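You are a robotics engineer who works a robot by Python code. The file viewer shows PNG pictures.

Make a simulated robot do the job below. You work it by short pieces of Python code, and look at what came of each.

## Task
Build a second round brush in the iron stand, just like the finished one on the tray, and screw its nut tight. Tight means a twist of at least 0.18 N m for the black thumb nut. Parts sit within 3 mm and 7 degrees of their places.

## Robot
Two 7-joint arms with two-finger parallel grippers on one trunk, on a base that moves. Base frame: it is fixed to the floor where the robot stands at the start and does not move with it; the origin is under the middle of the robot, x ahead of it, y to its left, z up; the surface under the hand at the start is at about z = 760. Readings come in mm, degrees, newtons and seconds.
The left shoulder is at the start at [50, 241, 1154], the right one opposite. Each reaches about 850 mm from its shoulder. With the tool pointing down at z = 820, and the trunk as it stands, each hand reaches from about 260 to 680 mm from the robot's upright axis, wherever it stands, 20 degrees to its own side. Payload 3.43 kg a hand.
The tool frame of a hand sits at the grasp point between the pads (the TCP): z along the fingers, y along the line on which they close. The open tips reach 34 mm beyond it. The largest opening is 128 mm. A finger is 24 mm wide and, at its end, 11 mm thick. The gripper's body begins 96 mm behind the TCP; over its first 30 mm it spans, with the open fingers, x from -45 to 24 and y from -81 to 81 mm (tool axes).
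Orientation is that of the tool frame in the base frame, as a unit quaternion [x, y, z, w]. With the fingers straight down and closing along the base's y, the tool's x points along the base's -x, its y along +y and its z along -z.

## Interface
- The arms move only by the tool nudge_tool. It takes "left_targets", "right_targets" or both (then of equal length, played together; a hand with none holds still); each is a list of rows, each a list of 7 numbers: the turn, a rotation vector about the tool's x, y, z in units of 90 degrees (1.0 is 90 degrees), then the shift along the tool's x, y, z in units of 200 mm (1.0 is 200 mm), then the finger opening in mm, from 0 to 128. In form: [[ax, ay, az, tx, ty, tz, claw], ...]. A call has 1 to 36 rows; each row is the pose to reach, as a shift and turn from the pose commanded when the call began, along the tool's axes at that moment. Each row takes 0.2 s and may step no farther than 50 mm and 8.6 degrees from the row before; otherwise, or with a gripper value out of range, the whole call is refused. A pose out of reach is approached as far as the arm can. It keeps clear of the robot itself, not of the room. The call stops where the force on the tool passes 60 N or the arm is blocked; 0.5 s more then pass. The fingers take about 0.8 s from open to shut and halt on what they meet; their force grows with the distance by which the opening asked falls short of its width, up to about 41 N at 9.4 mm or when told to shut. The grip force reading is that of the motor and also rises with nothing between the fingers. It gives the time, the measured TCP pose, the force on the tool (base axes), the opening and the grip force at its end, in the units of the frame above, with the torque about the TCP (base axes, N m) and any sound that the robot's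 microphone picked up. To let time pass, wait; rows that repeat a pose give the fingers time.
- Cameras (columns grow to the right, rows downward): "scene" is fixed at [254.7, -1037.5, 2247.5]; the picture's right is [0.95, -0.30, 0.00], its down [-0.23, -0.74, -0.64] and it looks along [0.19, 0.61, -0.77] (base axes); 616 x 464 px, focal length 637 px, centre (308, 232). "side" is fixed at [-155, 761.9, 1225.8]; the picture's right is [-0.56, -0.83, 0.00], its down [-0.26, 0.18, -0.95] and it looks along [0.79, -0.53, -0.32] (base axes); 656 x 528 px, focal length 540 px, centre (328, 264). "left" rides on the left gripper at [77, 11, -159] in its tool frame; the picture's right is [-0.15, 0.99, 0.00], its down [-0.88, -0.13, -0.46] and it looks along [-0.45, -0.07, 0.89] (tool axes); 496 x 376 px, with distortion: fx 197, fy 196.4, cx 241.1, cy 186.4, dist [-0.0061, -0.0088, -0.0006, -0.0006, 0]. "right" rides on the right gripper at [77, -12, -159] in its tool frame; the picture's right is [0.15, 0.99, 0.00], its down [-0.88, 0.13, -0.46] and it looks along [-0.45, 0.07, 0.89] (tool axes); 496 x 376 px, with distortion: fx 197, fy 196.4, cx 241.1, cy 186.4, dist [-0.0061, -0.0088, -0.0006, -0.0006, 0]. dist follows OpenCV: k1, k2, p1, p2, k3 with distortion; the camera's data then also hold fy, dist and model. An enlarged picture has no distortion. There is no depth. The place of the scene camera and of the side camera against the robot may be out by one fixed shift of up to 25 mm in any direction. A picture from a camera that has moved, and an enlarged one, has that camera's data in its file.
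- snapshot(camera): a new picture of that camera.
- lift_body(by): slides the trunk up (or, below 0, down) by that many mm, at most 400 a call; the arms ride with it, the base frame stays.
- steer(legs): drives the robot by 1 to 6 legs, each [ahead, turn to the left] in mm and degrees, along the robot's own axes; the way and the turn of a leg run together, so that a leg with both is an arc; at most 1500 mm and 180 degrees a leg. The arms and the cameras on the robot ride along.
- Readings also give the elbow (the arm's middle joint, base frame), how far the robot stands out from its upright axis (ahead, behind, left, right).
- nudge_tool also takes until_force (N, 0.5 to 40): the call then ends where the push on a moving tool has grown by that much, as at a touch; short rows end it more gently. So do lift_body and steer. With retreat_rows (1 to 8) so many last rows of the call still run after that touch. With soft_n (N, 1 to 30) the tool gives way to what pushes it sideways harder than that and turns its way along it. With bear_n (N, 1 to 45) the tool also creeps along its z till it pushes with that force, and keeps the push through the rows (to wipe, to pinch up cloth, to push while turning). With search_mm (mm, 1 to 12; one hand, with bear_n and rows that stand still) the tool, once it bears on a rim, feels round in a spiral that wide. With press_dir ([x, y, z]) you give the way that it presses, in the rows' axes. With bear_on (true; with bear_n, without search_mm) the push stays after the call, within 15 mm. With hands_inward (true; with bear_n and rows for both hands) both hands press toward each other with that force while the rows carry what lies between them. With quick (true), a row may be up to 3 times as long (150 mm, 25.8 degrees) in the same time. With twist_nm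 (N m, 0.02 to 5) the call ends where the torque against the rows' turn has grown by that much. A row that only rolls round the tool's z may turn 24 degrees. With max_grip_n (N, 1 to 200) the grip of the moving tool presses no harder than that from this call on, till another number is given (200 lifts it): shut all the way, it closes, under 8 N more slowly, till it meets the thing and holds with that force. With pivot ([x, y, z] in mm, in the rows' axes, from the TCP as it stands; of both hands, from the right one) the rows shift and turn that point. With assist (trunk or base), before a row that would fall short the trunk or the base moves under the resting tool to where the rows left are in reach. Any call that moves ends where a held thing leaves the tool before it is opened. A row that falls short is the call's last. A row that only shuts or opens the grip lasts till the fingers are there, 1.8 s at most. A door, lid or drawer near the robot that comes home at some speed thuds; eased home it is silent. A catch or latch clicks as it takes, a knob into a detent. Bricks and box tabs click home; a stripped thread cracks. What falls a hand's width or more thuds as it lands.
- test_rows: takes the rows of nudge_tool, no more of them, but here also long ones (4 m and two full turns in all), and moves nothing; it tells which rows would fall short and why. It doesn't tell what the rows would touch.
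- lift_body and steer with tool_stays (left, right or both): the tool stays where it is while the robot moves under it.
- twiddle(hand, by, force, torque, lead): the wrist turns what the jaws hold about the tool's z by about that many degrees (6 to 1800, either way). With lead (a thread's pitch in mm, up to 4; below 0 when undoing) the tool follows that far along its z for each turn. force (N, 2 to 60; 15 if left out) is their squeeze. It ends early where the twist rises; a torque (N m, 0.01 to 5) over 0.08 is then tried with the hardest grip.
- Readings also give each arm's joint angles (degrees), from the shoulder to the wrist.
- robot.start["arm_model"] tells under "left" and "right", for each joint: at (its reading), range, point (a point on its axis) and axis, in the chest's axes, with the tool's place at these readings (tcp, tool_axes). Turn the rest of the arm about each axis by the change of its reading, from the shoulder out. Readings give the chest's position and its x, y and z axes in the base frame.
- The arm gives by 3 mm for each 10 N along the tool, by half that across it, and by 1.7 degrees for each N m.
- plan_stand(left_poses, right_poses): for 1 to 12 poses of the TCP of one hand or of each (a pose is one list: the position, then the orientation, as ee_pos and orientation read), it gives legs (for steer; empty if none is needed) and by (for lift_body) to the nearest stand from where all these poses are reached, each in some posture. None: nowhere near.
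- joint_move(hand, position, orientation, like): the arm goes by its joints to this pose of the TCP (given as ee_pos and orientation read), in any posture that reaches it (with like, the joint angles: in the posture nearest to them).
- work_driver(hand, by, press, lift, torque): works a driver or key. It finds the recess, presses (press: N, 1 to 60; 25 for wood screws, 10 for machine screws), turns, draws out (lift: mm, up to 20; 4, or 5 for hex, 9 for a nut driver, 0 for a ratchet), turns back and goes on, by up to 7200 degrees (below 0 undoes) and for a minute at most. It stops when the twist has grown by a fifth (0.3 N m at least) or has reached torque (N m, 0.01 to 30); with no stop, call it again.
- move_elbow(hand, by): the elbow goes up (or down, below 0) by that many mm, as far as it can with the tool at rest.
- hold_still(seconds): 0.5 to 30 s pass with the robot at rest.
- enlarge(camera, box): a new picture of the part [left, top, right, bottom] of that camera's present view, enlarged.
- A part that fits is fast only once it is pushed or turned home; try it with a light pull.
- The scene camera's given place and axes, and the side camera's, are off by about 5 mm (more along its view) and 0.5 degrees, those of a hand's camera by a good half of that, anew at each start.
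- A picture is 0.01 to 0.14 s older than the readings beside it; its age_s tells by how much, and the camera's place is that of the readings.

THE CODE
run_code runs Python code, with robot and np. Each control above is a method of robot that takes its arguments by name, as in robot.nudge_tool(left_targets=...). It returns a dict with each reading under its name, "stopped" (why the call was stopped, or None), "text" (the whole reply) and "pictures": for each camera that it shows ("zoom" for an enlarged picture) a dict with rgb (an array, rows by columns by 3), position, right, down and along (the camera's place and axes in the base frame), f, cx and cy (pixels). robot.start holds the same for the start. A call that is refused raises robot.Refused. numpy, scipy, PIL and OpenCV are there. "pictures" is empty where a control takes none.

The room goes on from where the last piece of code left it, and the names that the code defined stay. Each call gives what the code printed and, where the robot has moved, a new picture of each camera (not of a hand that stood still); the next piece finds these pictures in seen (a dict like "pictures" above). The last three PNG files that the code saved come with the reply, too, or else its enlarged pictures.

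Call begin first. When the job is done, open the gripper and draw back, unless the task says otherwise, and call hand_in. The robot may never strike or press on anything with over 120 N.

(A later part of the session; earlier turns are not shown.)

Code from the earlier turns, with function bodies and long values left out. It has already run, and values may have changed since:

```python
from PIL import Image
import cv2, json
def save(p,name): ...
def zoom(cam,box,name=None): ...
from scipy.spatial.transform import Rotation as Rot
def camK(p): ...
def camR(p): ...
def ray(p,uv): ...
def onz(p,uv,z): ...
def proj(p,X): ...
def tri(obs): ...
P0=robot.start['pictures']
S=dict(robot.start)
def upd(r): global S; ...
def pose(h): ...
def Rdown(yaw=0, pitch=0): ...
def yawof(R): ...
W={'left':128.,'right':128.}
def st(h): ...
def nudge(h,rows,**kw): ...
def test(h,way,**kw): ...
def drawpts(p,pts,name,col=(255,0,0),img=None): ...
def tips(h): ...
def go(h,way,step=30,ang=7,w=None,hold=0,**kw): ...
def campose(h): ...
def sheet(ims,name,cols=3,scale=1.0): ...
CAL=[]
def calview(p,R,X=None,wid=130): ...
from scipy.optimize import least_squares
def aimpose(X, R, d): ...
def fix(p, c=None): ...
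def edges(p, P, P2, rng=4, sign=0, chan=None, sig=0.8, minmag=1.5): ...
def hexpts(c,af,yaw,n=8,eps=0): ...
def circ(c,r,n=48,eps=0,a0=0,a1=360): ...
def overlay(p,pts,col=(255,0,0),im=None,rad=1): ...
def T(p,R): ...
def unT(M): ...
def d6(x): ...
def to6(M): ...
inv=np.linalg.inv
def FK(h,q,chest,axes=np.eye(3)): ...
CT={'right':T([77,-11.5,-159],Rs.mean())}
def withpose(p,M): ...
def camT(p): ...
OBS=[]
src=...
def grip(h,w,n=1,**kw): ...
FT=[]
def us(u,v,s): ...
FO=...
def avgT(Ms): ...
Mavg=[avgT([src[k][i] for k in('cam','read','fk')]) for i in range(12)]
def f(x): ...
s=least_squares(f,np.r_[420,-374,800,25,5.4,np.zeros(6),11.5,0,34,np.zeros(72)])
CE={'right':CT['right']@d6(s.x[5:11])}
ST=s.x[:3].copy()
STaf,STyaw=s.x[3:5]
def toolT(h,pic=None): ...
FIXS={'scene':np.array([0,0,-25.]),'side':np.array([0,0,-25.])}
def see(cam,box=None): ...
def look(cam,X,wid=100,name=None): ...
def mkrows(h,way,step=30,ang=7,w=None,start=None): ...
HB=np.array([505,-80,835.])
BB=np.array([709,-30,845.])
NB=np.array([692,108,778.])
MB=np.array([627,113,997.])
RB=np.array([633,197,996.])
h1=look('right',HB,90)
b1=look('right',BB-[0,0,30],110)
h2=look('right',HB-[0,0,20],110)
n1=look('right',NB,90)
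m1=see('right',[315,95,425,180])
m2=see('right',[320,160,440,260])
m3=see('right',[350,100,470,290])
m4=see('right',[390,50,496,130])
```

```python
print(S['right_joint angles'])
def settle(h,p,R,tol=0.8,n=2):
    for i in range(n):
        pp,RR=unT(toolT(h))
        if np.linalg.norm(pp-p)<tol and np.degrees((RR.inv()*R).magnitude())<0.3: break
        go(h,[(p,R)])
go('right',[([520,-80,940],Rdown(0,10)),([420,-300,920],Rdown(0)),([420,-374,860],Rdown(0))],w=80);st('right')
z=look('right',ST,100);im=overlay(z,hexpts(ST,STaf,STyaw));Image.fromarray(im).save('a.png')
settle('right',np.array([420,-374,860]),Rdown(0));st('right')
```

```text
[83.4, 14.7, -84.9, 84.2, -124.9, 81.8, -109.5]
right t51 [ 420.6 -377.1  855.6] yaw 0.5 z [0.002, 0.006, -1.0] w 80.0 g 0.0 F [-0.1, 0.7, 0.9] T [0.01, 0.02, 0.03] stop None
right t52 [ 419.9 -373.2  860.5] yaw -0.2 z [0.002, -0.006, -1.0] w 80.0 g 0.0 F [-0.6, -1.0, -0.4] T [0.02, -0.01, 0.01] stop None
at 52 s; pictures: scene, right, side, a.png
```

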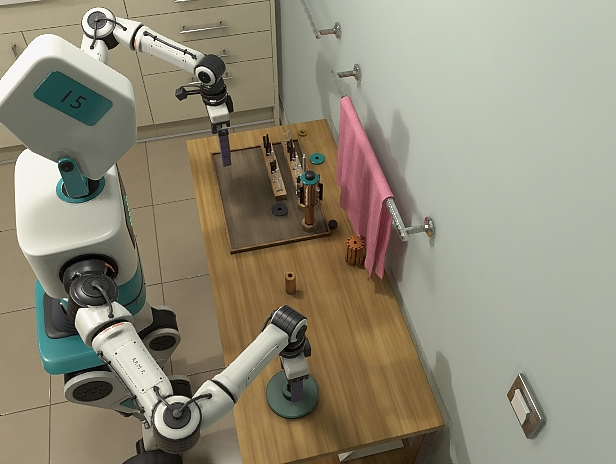

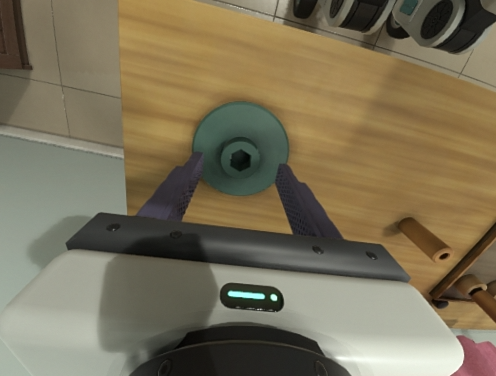

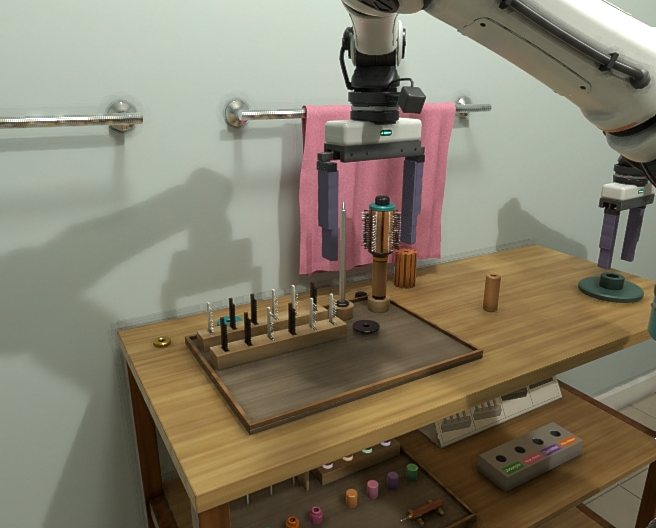

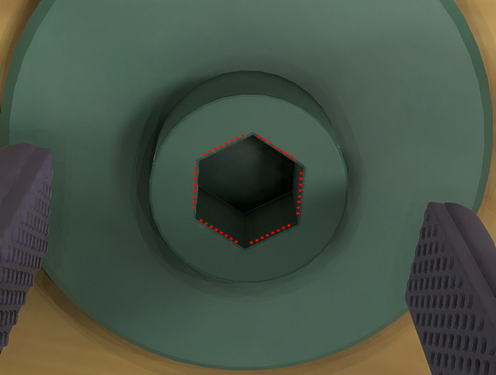

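```python
def fithex(q,c,af,yaw,rngs=(5,3,2),free_af=False):
    x=np.r_[c[0],c[1],af,yaw]
    for rng in rngs:
        m,n,ok,mag=edges(q,hexpts([x[0],x[1],c[2]],x[2],x[3]),hexpts([x[0],x[1],c[2]],x[2],x[3],eps=0.01),rng=rng)
        s=least_squares(lambda y:np.r_[((proj(q,hexpts([y[0],y[1],c[2]],y[2],y[3]))-m)*n).sum(1)[ok],(y[2]-af)*(0.01 if free_af else 10)],x,loss='soft_l1',f_scale=0.3);x=s.x
    return x,s.fun.std()
def rel(h,d=(0,0,0),rv=(0,0,0),n=1,hold=0,w=None,**kw):
    # shift d (mm) and turn rv (deg) given in base axes, relative to the commanded pose
    R=pose(h)[1];dt=R.inv().apply(d);rt=R.inv().apply(rv)
    rows=[[float(x) for x in np.r_[rt*i/n/90,dt*i/n/200,W[h] if w is None else w]] for i in range(1,n+1)]
    return nudge(h,rows+[rows[-1]]*hold,**kw)
box=[195,120,285,188]
z0=see('right',box);M0=camT(z0);x0_,_=fithex(z0,ST,STaf,STyaw);acc=np.zeros(3)
for d in [(0,0,0),(.3,0,0),(.3,0,0),(.3,0,0),(-.3,0,0),(-.3,0,0),(-.3,0,0),(0,.3,0),(0,.3,0),(0,-.3,0),(0,-.3,0),(2,0,0),(-2,0,0),(0,2,0),(0,-2,0),(0,0,10),(0,0,-10)]:
    rel('right',d);acc+=d
    z=see('right',box);M=M0.copy();M[2,3]+=acc[2];x,e=fithex(withpose(z,M),ST-[acc[0],acc[1],0],STaf,STyaw)
    print(acc,'seen',x0_[:2]-x[:2],'read',z['M'][:3,3]-z0['M'][:3,3],'%.2f'%e,S['t'])
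```

```text
[0. 0. 0.] seen [-0.02 -0.01] read [ 0.02 -0.03 -0.07] 0.64 51.8
[0.3 0.  0. ] seen [-0.06 -0.01] read [-0.15 -0.02 -0.32] 0.61 52.1
[0.6 0.  0. ] seen [ 0.85 -0.3 ] read [ 0.47 -0.52  1.52] 0.60 52.5
[0.9 0.  0. ] seen [1.93 0.68] read [0.37 0.15 1.1 ] 0.67 53.3
[0.6 0.  0. ] seen [1.66 0.29] read [0.33 0.04 1.02] 0.68 53.6
[0.3 0.  0. ] seen [ 0.37 -0.58] read [-0.62 -1.29  1.33] 0.65 54.3
[-0.  0.  0.] seen [ 0.79 -0.31] read [ 0.05 -1.19  1.41] 0.62 54.6
[-0.   0.3  0. ] seen [1.1  0.53] read [0.07 0.56 1.52] 0.72 55.1
[-0.   0.6  0. ] seen [1.24 0.69] read [0.08 0.56 1.56] 0.68 55.4
[-0.   0.3  0. ] seen [1.26 0.72] read [0.08 0.56 1.56] 0.64 55.7
[-0.  0.  0.] seen [ 1.06 -0.04] read [ 1.34 -0.55  1.68] 0.52 56.2
[2. 0. 0.] seen [ 2.78 -0.01] read [ 2.53 -0.19  0.46] 0.56 56.9
[0. 0. 0.] seen [ 1.75 -0.25] read [ 0.48 -1.17  0.63] 0.65 57.3
[0. 2. 0.] seen [1.37 1.51] read [0.42 1.45 1.15] 0.57 57.8
[0. 0. 0.] seen [ 1.76 -0.09] read [ 1.18 -0.17  1.31] 0.65 58.3
[ 0.  0. 10.] seen [ 1.3  -1.46] read [ 0.03 -1.48 12.17] 0.76 58.9
[0. 0. 0.] seen [ 3.14 -0.4 ] read [ 1.77 -1.01  3.04] 0.93 59.4
at 59 s; pictures: scene, side, 145_zoom.png, 147_zoom.png, 149_zoom.png
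```

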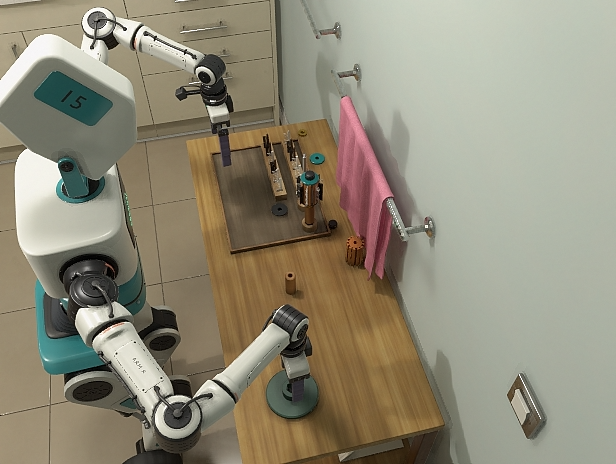

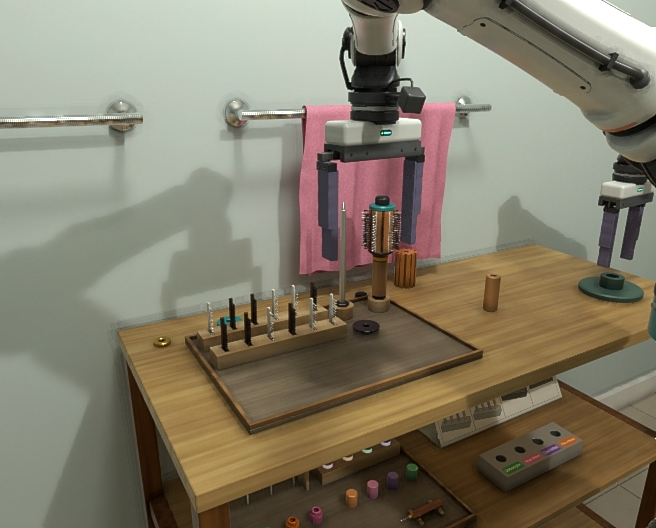

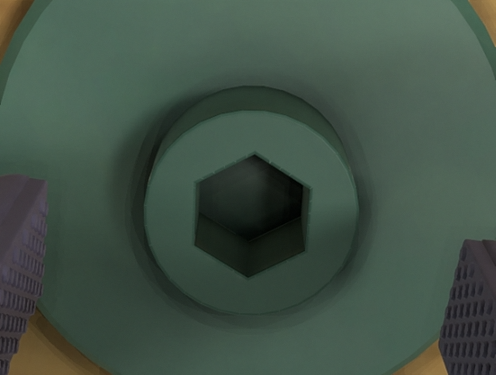

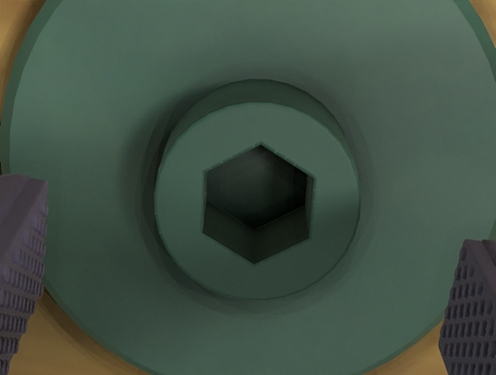

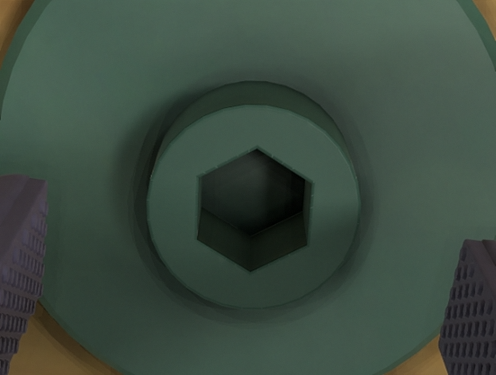

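```python
def gray(p): return cv2.cvtColor(p['rgb'],cv2.COLOR_RGB2GRAY).astype(np.float32)
def track(z0,z,c,rad=120,init=None):
    g0,g1=gray(z0),gray(z);mask=np.zeros(g0.shape,np.uint8);cv2.circle(mask,(int(c[0]),int(c[1])),rad,255,-1)
    hp=lambda g:cv2.GaussianBlur(g,(0,0),1.2)-cv2.GaussianBlur(g,(0,0),5)
    g0,g1=hp(g0),hp(g1)
    l,t=int(c[0])-rad,int(c[1])-rad;tp=g0[t:t+2*rad,l:l+2*rad]
    res=cv2.matchTemplate(g1,tp,cv2.TM_CCOEFF_NORMED);_,_,_,loc=cv2.minMaxLoc(res)
    Wm=np.array([[1,0,loc[0]],[0,1,loc[1]]],np.float32)
    _,Wm=cv2.findTransformECC(tp,g1,Wm,cv2.MOTION_AFFINE,(3,100,1e-6),None,1)
    return Wm@np.array([c[0]-l,c[1]-t,1]),np.sqrt(abs(np.linalg.det(Wm[:,:2])))
z0=see('right',box);c0=proj(z0,ST)[0];acc=np.zeros(3);D0=(ST-z0['position'])@z0['along']
def meas(z):
    c,s=track(z0,z,c0,115);D=D0/s
    X=np.array([(c[0]-z['cx'])/z['f'],(c[1]-z['cy'])/z['f'],1])*D
    return ST-(z0['position']+camR(z0).T@X)
for d in [(0,0,0),(0,0,0),(.4,0,0),(.4,0,0),(.4,0,0),(-.4,0,0),(-.4,0,0),(-.4,0,0),(0,.4,0),(0,.4,0),(0,-.4,0),(0,-.4,0),(2,0,0),(-2,0,0),(0,2,0),(0,-2,0),(0,0,-5),(0,0,5)]:
    rel('right',d,n=2,hold=5);acc+=d
    z=see('right',box)
    print(acc,'seen',meas(z),'read',z['M'][:3,3]-z0['M'][:3,3],S['t'],S['right_joint angles'],S['chest position'])
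save(z,'a.png')
```

```text
[0. 0. 0.] seen [-0.2  -0.08 -0.26] read [-0.28 -0.16 -0.15] 60.9 [70.4, 70.9, -77.2, 106.2, -97.9, 86.4, -145.0] [1.0, 0.1, 1158.4]
[0. 0. 0.] seen [-0.18 -0.02 -0.28] read [-0.28 -0.12 -0.15] 62.4 [70.4, 70.9, -77.2, 106.2, -97.9, 86.4, -145.0] [1.0, 0.1, 1158.4]
[0.4 0.  0. ] seen [-0.18  0.02 -1.27] read [-0.25 -0.14 -1.55] 63.9 [70.3, 70.8, -77.3, 106.1, -98.0, 86.3, -145.0] [1.0, 0.1, 1158.4]
[0.8 0.  0. ] seen [-0.19 -0.03 -1.23] read [-0.24 -0.18 -1.55] 65.4 [70.3, 70.8, -77.3, 106.1, -98.0, 86.3, -145.0] [1.0, 0.1, 1158.4]
[1.2 0.  0. ] seen [-0.17 -0.02 -1.22] read [-0.24 -0.15 -1.52] 66.9 [70.3, 70.8, -77.3, 106.1, -98.0, 86.3, -145.0] [1.0, 0.1, 1158.4]
[0.8 0.  0. ] seen [-1.12  0.19 -1.02] read [-0.65  0.42 -1.12] 68.4 [70.2, 71.0, -77.2, 106.4, -98.0, 86.2, -144.9] [1.0, 0.1, 1158.4]
[0.4 0.  0. ] seen [-1.65  0.85 -0.65] read [-1.63  1.11 -1.39] 69.9 [70.2, 71.0, -77.2, 106.5, -98.0, 86.3, -144.8] [1.0, 0.1, 1158.4]
[0. 0. 0.] seen [-1.21  0.56 -1.75] read [-1.07  0.71 -1.18] 71.4 [70.1, 70.9, -77.2, 106.4, -98.0, 86.2, -144.9] [1.0, 0.1, 1158.4]
[0.  0.4 0. ] seen [-1.17  0.61 -1.71] read [-1.03  0.72 -1.15] 72.9 [70.1, 70.9, -77.2, 106.4, -98.0, 86.2, -144.9] [1.0, 0.1, 1158.4]
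[0.  0.8 0. ] seen [-1.77  1.84 -0.78] read [-1.1   1.83 -0.76] 74.4 [70.2, 70.9, -77.2, 106.7, -98.0, 86.3, -144.6] [1.0, 0.1, 1158.4]
[0.  0.4 0. ] seen [-1.41  1.57 -0.45] read [-0.73  1.46 -0.34] 75.9 [70.2, 70.9, -77.1, 106.6, -98.0, 86.4, -144.7] [1.0, 0.1, 1158.4]
[0. 0. 0.] seen [-0.82  0.29 -1.38] read [-0.64  1.23 -1.26] 77.4 [70.1, 70.9, -77.2, 106.3, -98.0, 86.2, -144.9] [1.0, 0.1, 1158.4]
[2. 0. 0.] seen [ 1.09  0.79 -1.8 ] read [ 1.61  0.77 -1.15] 78.9 [70.2, 70.6, -77.1, 105.9, -98.1, 86.3, -145.0] [1.0, 0.1, 1158.4]
[0. 0. 0.] seen [-0.69  0.67 -1.47] read [-0.71  1.07 -1.22] 80.4 [70.1, 70.8, -77.1, 106.3, -98.0, 86.3, -144.9] [1.0, 0.1, 1158.4]
[0. 2. 0.] seen [-0.99  2.87 -1.64] read [-0.55  3.27 -1.41] 81.9 [70.1, 70.7, -77.1, 106.6, -98.1, 86.3, -144.5] [1.0, 0.1, 1158.4]
[0. 0. 0.] seen [-0.72  0.74 -1.58] read [-0.64  1.   -2.02] 83.4 [70.0, 70.8, -77.1, 106.3, -98.1, 86.3, -144.9] [1.0, 0.1, 1158.4]
[ 0.  0. -5.] seen [-1.39  0.96 -5.55] read [-0.9   0.98 -6.01] 84.9 [69.5, 70.8, -77.3, 106.3, -98.4, 85.7, -144.8] [1.0, 0.1, 1158.4]
[0. 0. 0.] seen [-1.6   0.16 -0.44] read [-1.76  0.08 -0.71] 86.4 [70.0, 71.0, -76.9, 106.5, -98.0, 86.4, -144.9] [1.0, 0.1, 1158.4]
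at 86 s; pictures: scene, side, a.png
```

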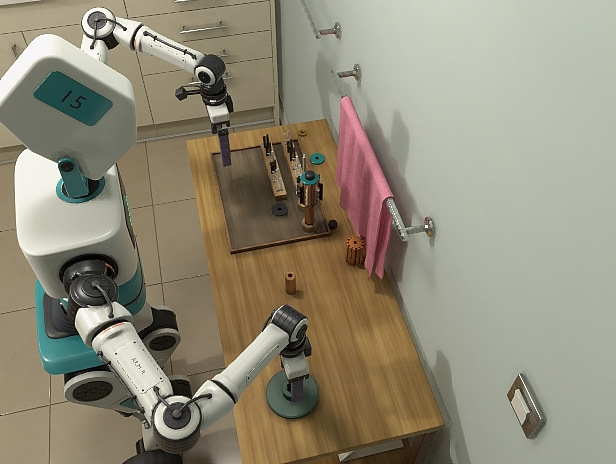

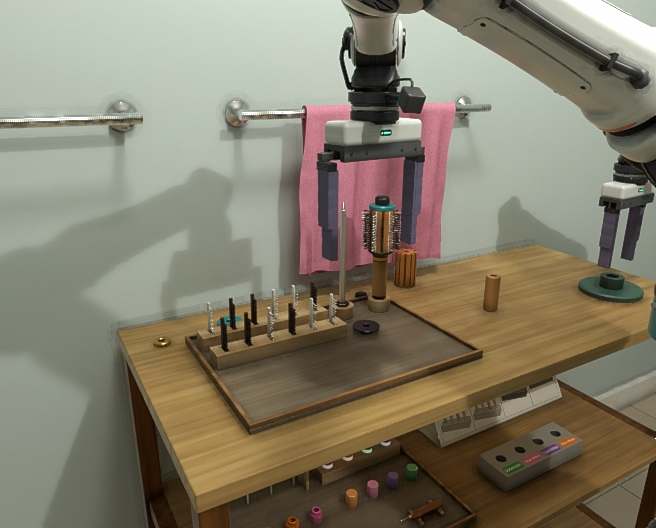

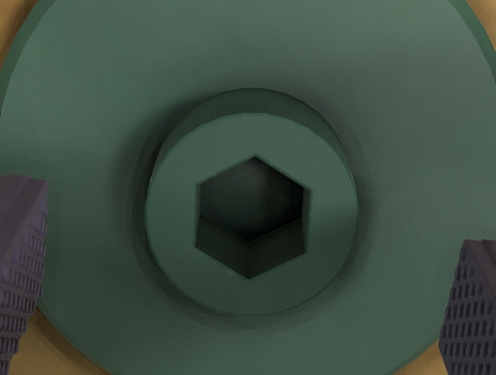

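```python
go('right',[([420,-374,820],Rdown(0))],step=10,until_force=6);st('right')
grip('right',0,1);st('right')
upd(robot.hold_still(seconds=0.6));print(S['right_mean force'])
rel('right',(0,0,8),n=8,hold=3,until_force=30);st('right');print(S.get('right_mean force'))
a=look('side',ST,90);b=look('right',ST,110);sheet([a,b],'a.png')
```

```text
right t89 [ 420.2 -374.9  819.8] yaw -0.1 z [0.0, 0.002, -1.0] w 80.0 g 0.1 F [0.1, 0.7, -0.5] T [0.02, 0.04, 0.01] stop None
right t90 [ 420.2 -374.7  819.8] yaw 0.7 z [0.002, 0.002, -1.0] w 42.9 g 40.8 F [1.0, -1.0, 0.2] T [-0.03, -0.03, 0.3] stop None
[-0.49, -0.54, 0.28]
right t93 [ 420.7 -373.5  823.9] yaw 0.2 z [0.0, 0.0, -1.0] w 42.9 g 40.6 F [0.5, 1.1, -14.5] T [-0.01, 0.03, -0.03] stop None
[-0.38, -0.07, -14.71]
at 93 s; pictures: scene, right, side, a.png
```

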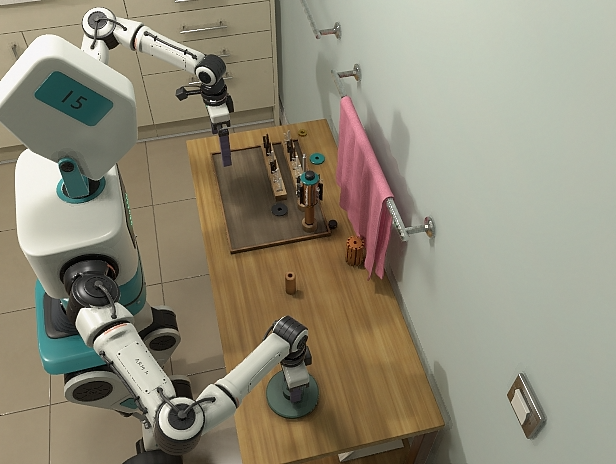

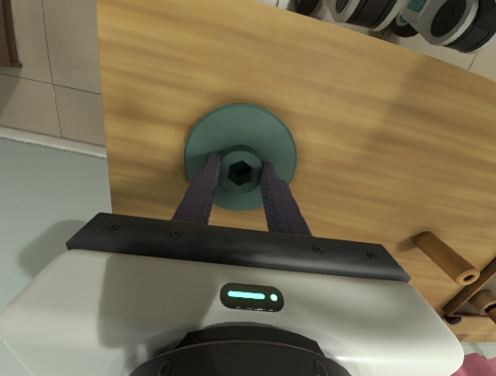

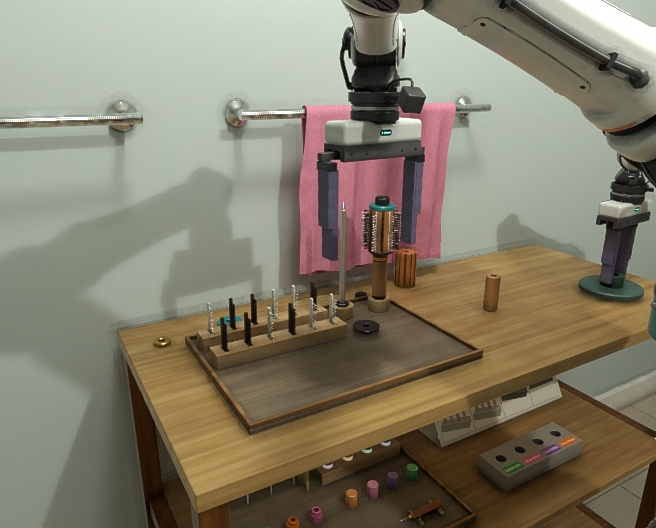

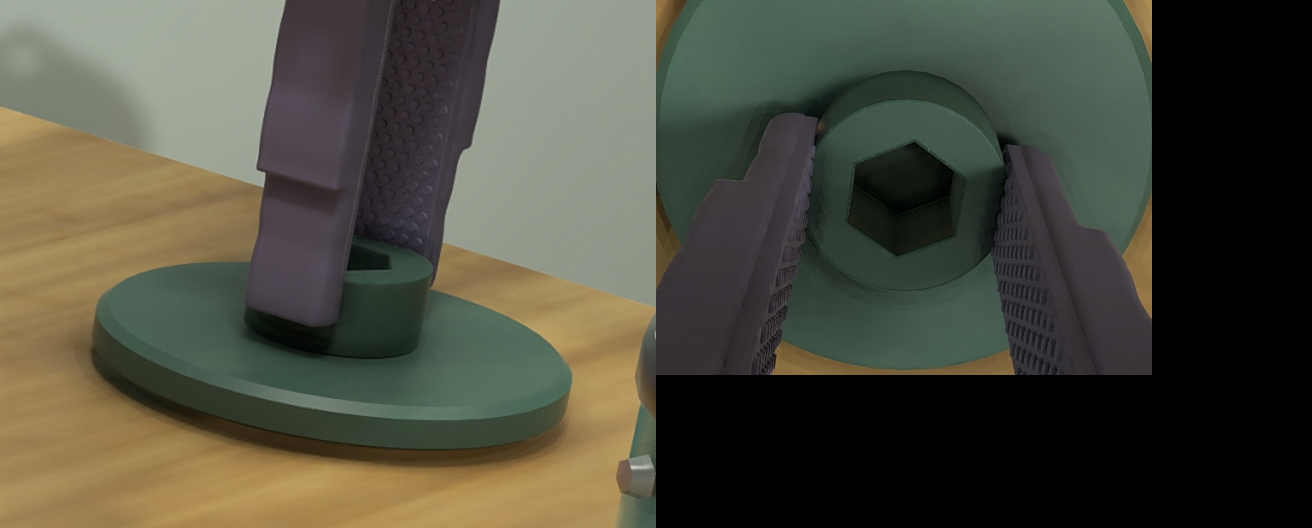

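```python
rel('right',(0,0,4),n=2)
rel('right',(23,16,0),n=6,hold=1)
rel('right',(0,0,-14),n=14,until_force=14);st('right')
upd(robot.hold_still(seconds=0.6));print(S['right_mean force'])
grip('right',70,2)
rel('right',(0,0,45),n=3);st('right')
ST=np.array([443,-358,800.]);z=look('right',ST,100)
Image.fromarray(overlay(z,hexpts(ST,STaf,STyaw))).save('a.png')
```

```text
right t99 [ 442.7 -357.6  819.2] yaw 0.2 z [0.002, -0.002, -1.0] w 42.9 g 40.6 F [-0.6, -0.3, -10.8] T [-0.01, -0.14, -0.01] stop None
[0.15, -0.42, -10.49]
right t103 [ 443.4 -357.4  861.1] yaw 0.2 z [0.002, 0.0, -1.0] w 69.8 g 0.0 F [0.5, 0.7, 0.2] T [0.0, -0.02, 0.03] stop None
at 103 s; pictures: scene, right, side, a.png
```

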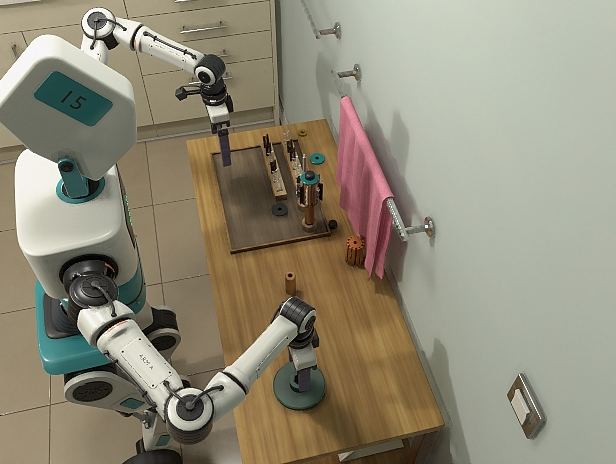

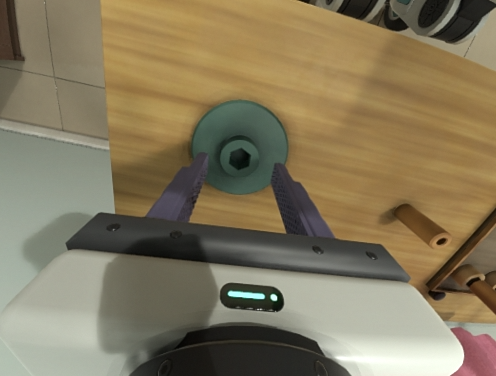

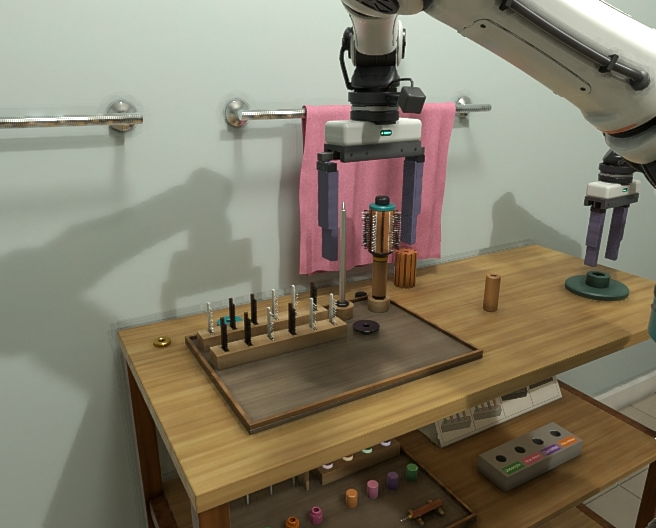

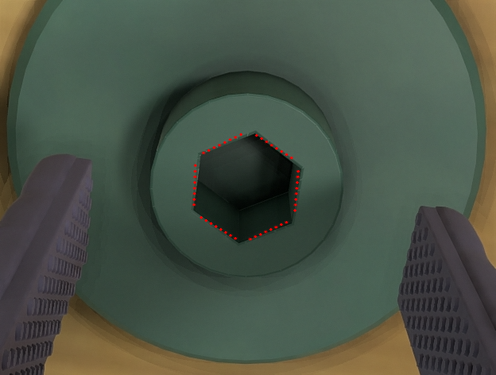

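```python
x,e=fithex(z,ST,STaf,STyaw-3);print(x,e);ST[:2]=x[:2];STyaw=x[3]
go('right',[([443,-340,1000],Rdown(0)),([360,-250,1100],Rdown(0))]);st('right')
def steer(legs,**kw):
    r=upd(robot.steer(legs=legs,**kw));print('base',S['robot x, y, heading'],S['stopped'],S['stands out']);return r
r=steer([[0,81],[202,0],[0,-41]]);print(r['text'])
```

```text
[ 443.39 -357.63   24.94    0.18] 0.6639257487637278
right t105 [ 359.4 -252.6 1099.6] yaw -0.2 z [-0.002, 0.004, -1.0] w 69.8 g 0.2 F [0.7, 0.0, 0.0] T [-0.01, 0.02, 0.03] stop None
base [30.4, 205.0, 41.1] None [465.0, 280.0, 559.0, 558.0]
t: 112.7
left_ee_pos: [139.4, 709.4, 1010.5]
left_orientation: [-0.351, 0.936, 0.0, 0.001]
left_force: [0.5, -0.5, 0.8]
left_ft_torque: [0.02, 0.0, 0.02]
left_width: 127.9
left_grip_force: 0.1
left_joint angles: [-37.9, 125.8, 40.5, 109.8, 115.2, -78.1, 40.3]
left_elbow: [-156.6, 686.7, 1297.9]
right_ee_pos: [462.7, 249.7, 1099.7]
right_orientation: [-0.348, 0.937, 0.002, -0.002]
right_force: [-0.7, -0.1, -1.0]
right_ft_torque: [-0.02, -0.01, -0.04]
right_width: 69.8
right_grip_force: 0.0
right_joint angles: [112.8, 58.2, -81.5, 115.7, -65.6, 109.0, -117.1]
right_elbow: [512.4, -25.8, 1231.9]
trunk travel left (down, up): [-329.0, 72.0]
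robot x, y, heading: [30.4, 205.0, 41.1]
stands out: [465.0, 280.0, 559.0, 558.0]
chest position: [26.2, 203.0, 1157.6]
chest axes: [[0.7542, 0.6566, 0.0], [-0.6566, 0.7542, 0.0001], [0.0001, -0.0001, 1.0]]
at 113 s; pictures: scene, right, left, side
```

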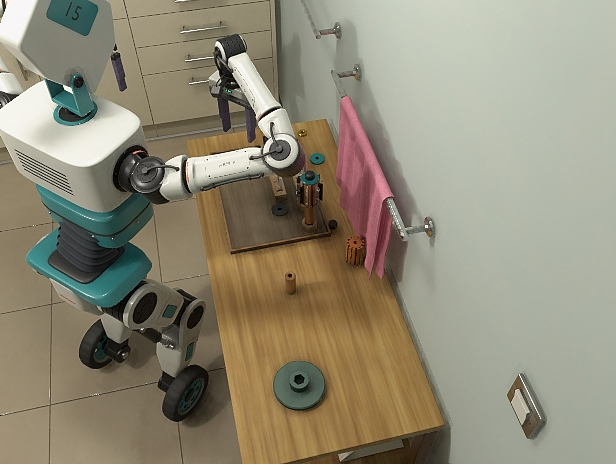

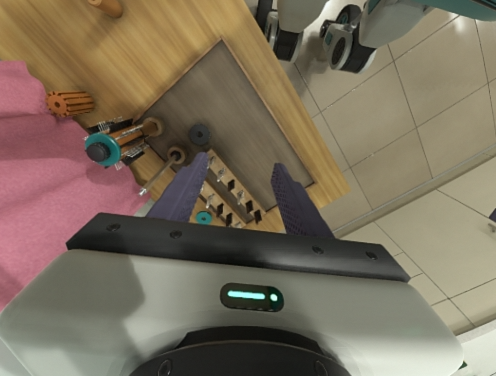

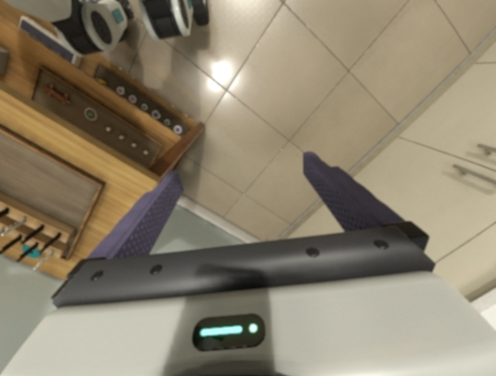

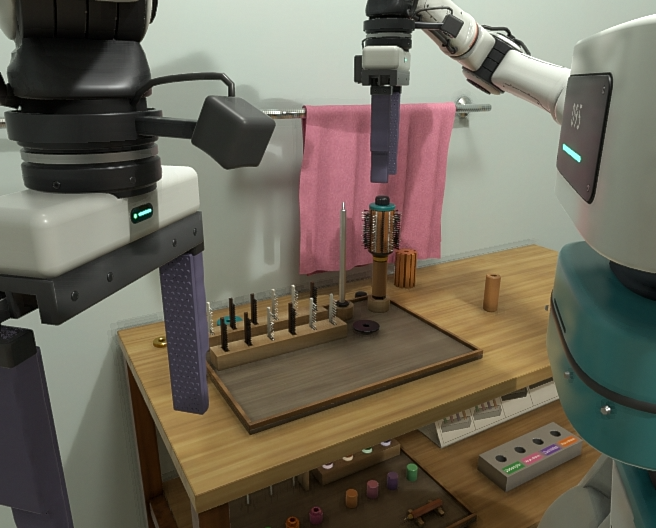

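```python
v0=[look('right',RB-[0,0,5],84),look('right',[633,197,795],84),look('right',MB-[0,0,40],100),look('right',HB,84)]
go('right',[([620,197,1060],Rdown(0))],w=50);st('right');print(S['right_joint angles'],S['right_elbow'])
v1=[look('right',RB-[0,0,5],84),look('right',[633,197,795],84),look('right',MB-[0,0,40],130),look('right',HB,84)]
sheet(v0,'a.png',cols=2,scale=1.3);sheet(v1,'b.png',cols=2,scale=1.3)
```

```text
right t114 [ 622.5  201.4 1058.7] yaw -0.1 z [-0.006, -0.006, -1.0] w 50.0 g 0.1 F [-0.5, 0.4, 0.3] T [-0.02, -0.03, 0.01] stop None
[107.1, 65.6, -87.9, 93.2, -81.4, 107.5, -109.7] [507.5, -60.4, 1205.0]
at 114 s; pictures: scene, right, side, a.png, b.png
```

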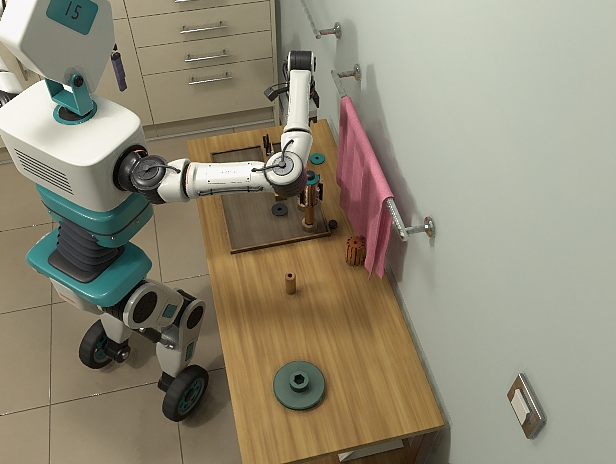

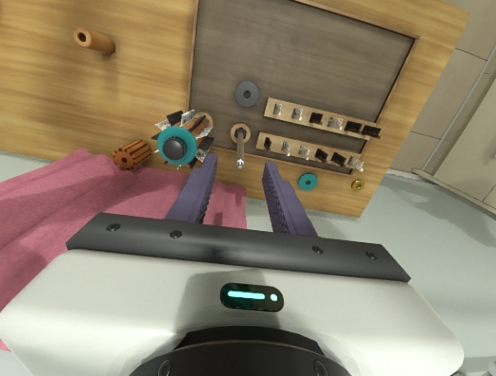

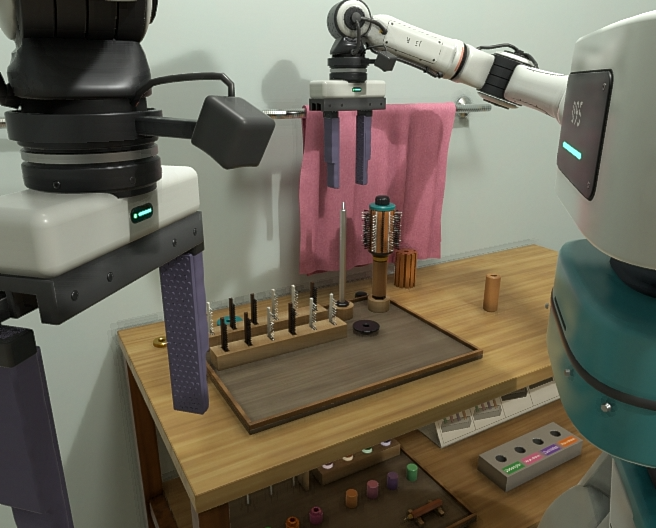

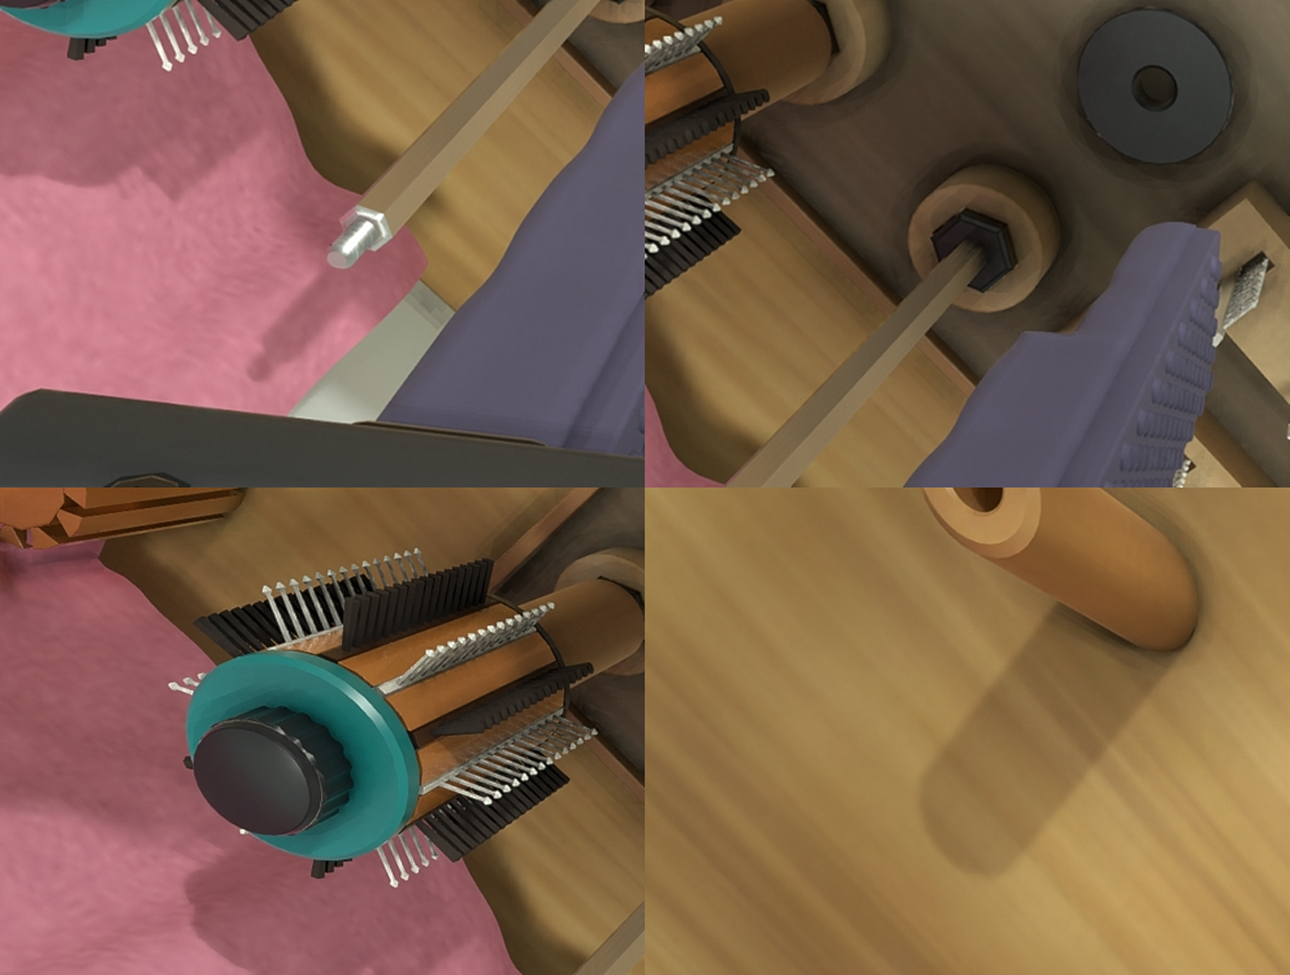

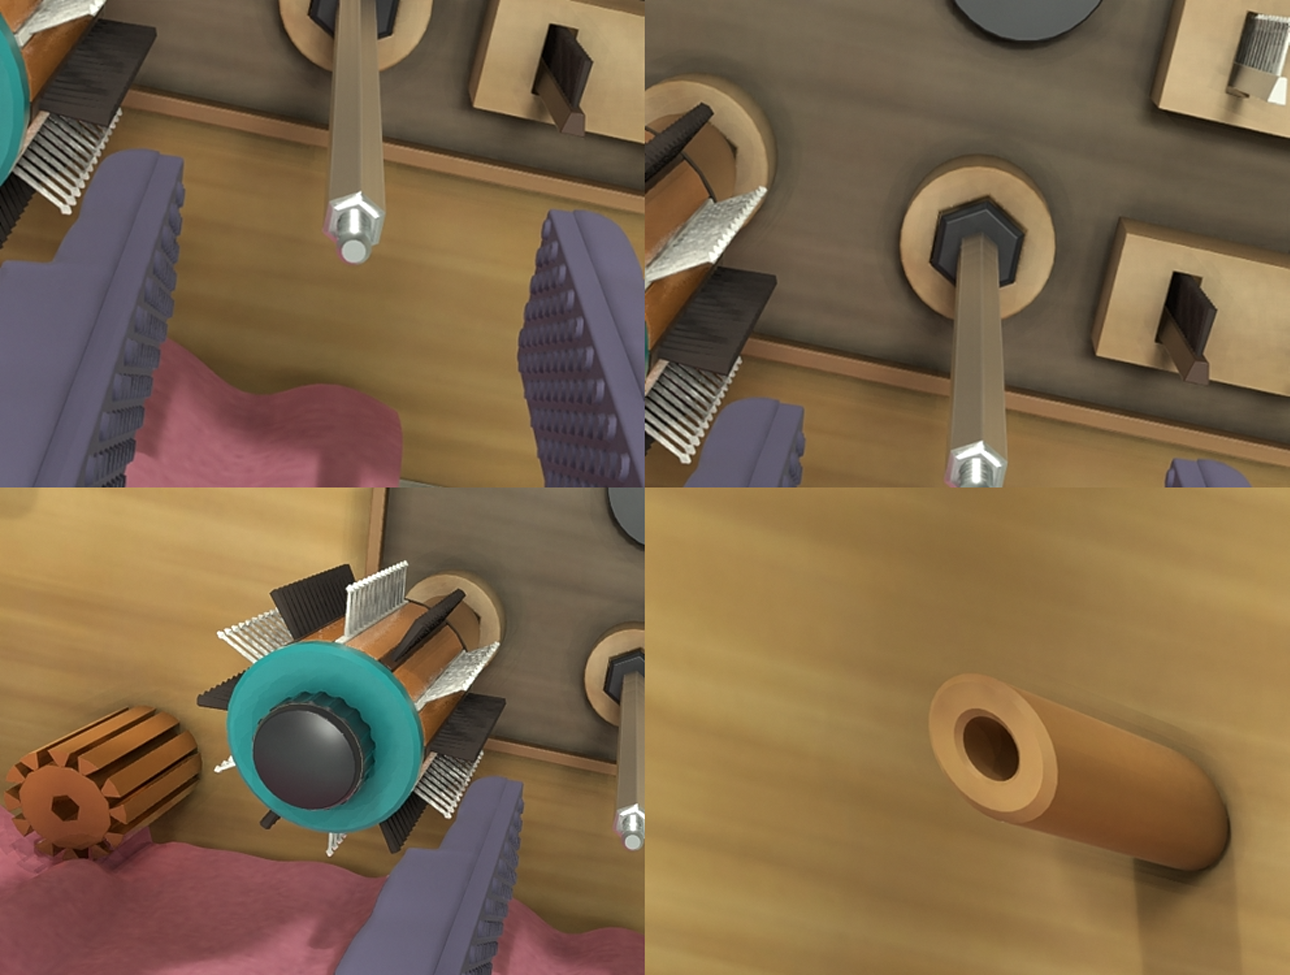

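```python
rt=tri([(v0[0],us(339,260,1.3)),(v1[0],us(353,251,1.3))]);print('rod tip',rt)
print('rod shoulder',tri([(v0[0],us(367,229,1.3)),(v1[0],us(355,221,1.3))]))
print('rod head',tri([(v0[1],us(328,250,1.3)),(v1[1],us(332,245,1.3))]))
print('handle',tri([(h1,us(352,265,1.4)),(v1[3],us(345,258,1.3)),(h2,us(343,58,1.4))]))
print('barrel',tri([(b1,us(1037-694,336,1.4)),(v1[2],us(64,807-488,1.3))]))
mt=tri([(v0[2],us(255,778-488,1.3)),(v1[2],us(307,756-488,1.3))]);print('model nut top',mt)
print('cup',onz(v0[1],us(1154-645,87,1.3),778))
c=mt[0].copy()
for n,uv in [('B',(203,700)),('W',(220,635)),('B',(274,592)),('W',(349,590)),('B',(397,660)),('W',(445,745-20)),('W',(218,769)),('B',(264,826)),('W',(330,853)),('B',(393,850))]:
    X=onz(v1[2],us(uv[0],uv[1]-488,1.3),c[2]-28)-c;print(n,np.hypot(*X[:2]).round(1),np.degrees(np.arctan2(X[1],X[0])).round(0))
H=np.array([onz(v1[1],us(u-645,v,1.3),794) for u,v in[(988,196),(1024,227),(1017,277),(967,292),(930,262),(938,212)]]);Hc=H.mean(0);print(Hc,np.linalg.norm(H-Hc,axis=1),np.degrees(np.arctan2((H-Hc)[:,1],(H-Hc)[:,0]))%60)
```

```text
rod tip (array([633.48, 202.02, 992.03]), [0.07, 0.07])
rod shoulder (array([632.84, 202.03, 979.2 ]), [0.19, 0.19])
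rod head (array([632.89, 200.73, 795.1 ]), [0.13, 0.13])
handle (array([504.96, -78.19, 833.64]), [0.64, 0.52, 1.12])
barrel (array([708.99, -28.9 , 840.9 ]), [0.77, 0.77])
model nut top (array([621.68, 118.99, 994.13]), [0.73, 0.73])
cup [554.8  203.71 778.  ]
B 35.6 -94.0
W 36.2 -124.0
B 36.6 -154.0
W 36.3 175.0
B 25.8 142.0
W 29.7 99.0
W 36.5 -63.0
B 37.7 -33.0
W 37.3 -3.0
B 37.5 26.0
[633.02 200.7  794.  ] [13.66 13.96 14.44 13.65 14.25 14.16] [55.44 58.6  59.3  55.49 57.94 58.72]
at 114 s; pictures: none, as the robot has not moved
```

```python
H=np.array([onz(n1,us(u-694,v-526,1.4),793) for u,v in[(1180,617),(1225,559),(1309,542)]])-[621.7,118.5,0];print('model head corners',np.degrees(np.arctan2(H[:,1],H[:,0])),np.hypot(H[:,0],H[:,1]))
def mv(h,p,R,tol=0.8,n=2,**kw):
    r=go(h,[(p,R)],hold=2,**kw)
    for i in range(n):
        if S['stopped']: break
        pp,RR=unT(toolT(h))
        if np.linalg.norm(pp-p)<tol and np.degrees((RR.inv()*R).magnitude())<0.3: break
        r=go(h,[(p,R)],hold=2)
    return r
mv('right',np.array([633,201.7,1035]),Rdown(-3.5),w=34);st('right')
a=look('right',[633,202,985],84)
X=onz(a,proj(a,[633,202,985])[0],985)
im=overlay(a,[[633.5,202,992],[632.9,200.7,795]],rad=3)
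go('right',[([633,201.7,950],Rdown(-3.5))],step=8,until_force=4);st('right')
mv('right',np.array([633,201.7,950]),Rdown(-3.5));st('right')
b=look('right',[633,202,900],100);c=look('side',[633,202,950],100)
sheet([im,b,c],'a.png')
```

```text
model head corners [ -63.35 -126.12  172.19] [13.67 13.46 14.19]
right t117 [ 632.1  201.1 1034.7] yaw -3.8 z [-0.004, -0.004, -1.0] w 34.2 g 0.1 F [-0.4, 0.4, 0.4] T [-0.04, -0.01, 0.01] stop None
right t120 [631.4 200.2 950.4] yaw -3.3 z [-0.002, 0.0, -1.0] w 34.2 g 0.0 F [0.1, 0.4, -0.1] T [0.0, 0.01, 0.0] stop None
right t122 [633.1 201.6 950.7] yaw -3.8 z [0.0, 0.0, -1.0] w 34.2 g 0.0 F [0.2, -0.3, -0.1] T [-0.02, -0.02, 0.01] stop None
at 123 s; pictures: scene, right, side, a.png
```

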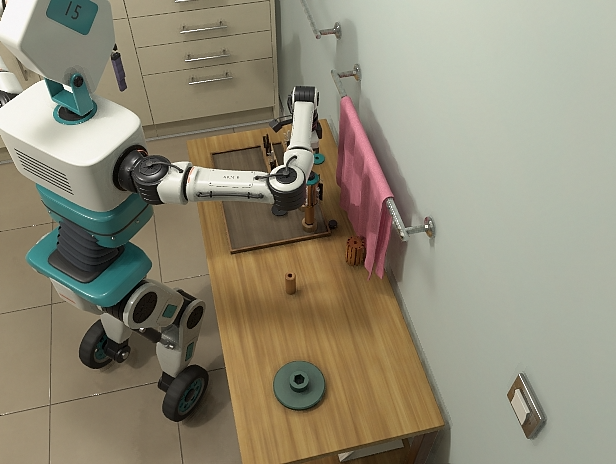

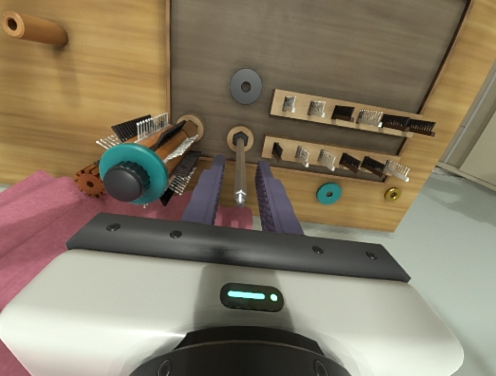

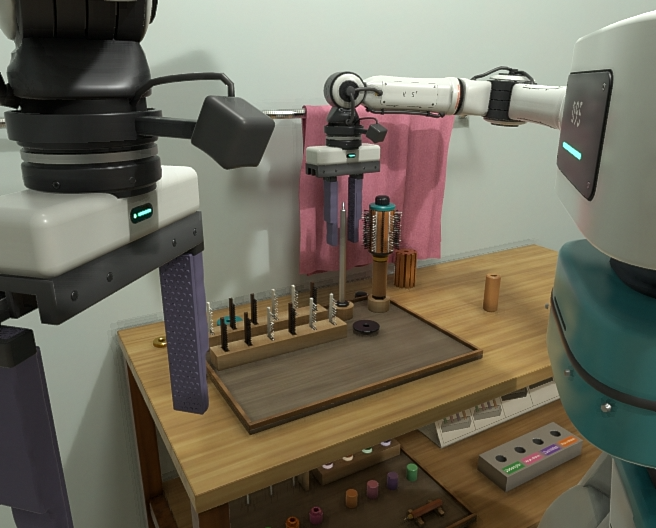

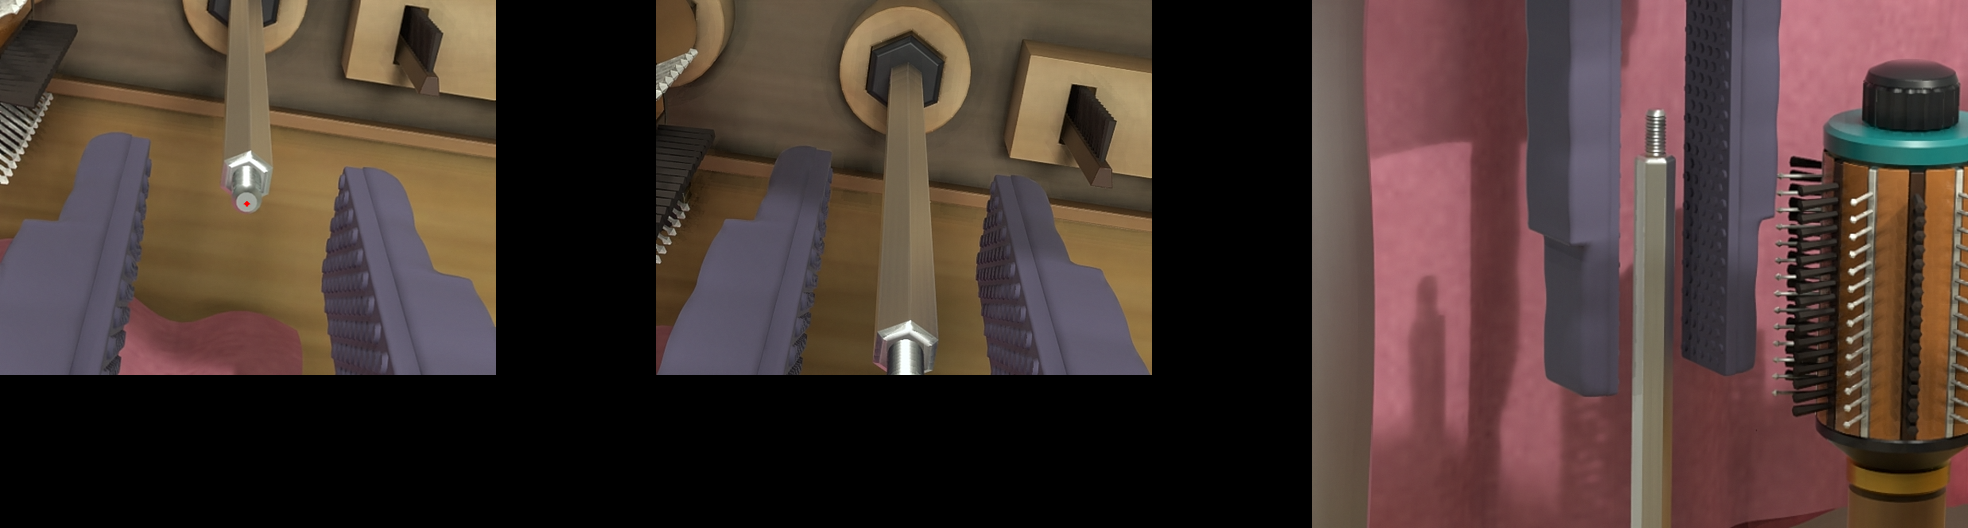

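```python
grip('right',0,1,max_grip_n=15);st('right')
grip('right',0,1,max_grip_n=200);st('right')
b0=look('right',[633,202,800],84)
rel('right',(0,0,30),n=10,until_force=8);st('right')
if not S['stopped']: rel('right',(0,0,15),n=2,hold=3);st('right');print(S.get('right_mean force'))
b=look('right',[633,202,830],84);c=look('side',[633,202,815],110)
sheet([b0,b,c],'a.png')
```

```text
right t125 [633.2 201.5 950.7] yaw -3.8 z [0.002, -0.0, -1.0] w 9.4 g 21.8 F [0.2, 0.7, -0.6] T [0.02, 0.02, 0.0] stop None
right t126 [633.2 201.5 950.7] yaw -3.8 z [0.002, -0.0, -1.0] w 9.3 g 41.2 F [-0.2, 0.3, -0.8] T [0.0, 0.0, -0.01] stop None
right t128 [633.9 201.9 979.8] yaw -3.8 z [0.002, 0.002, -1.0] w 9.3 g 41.2 F [-0.1, 0.3, -0.4] T [-0.03, 0.01, 0.04] stop None
right t129 [633.1 200.4 994.1] yaw -3.8 z [0.002, -0.0, -1.0] w 9.3 g 41.1 F [0.0, -0.1, -0.7] T [0.03, -0.01, 0.0] stop None
[-0.12, -0.16, -0.74]
at 129 s; pictures: scene, right, side, a.png
```

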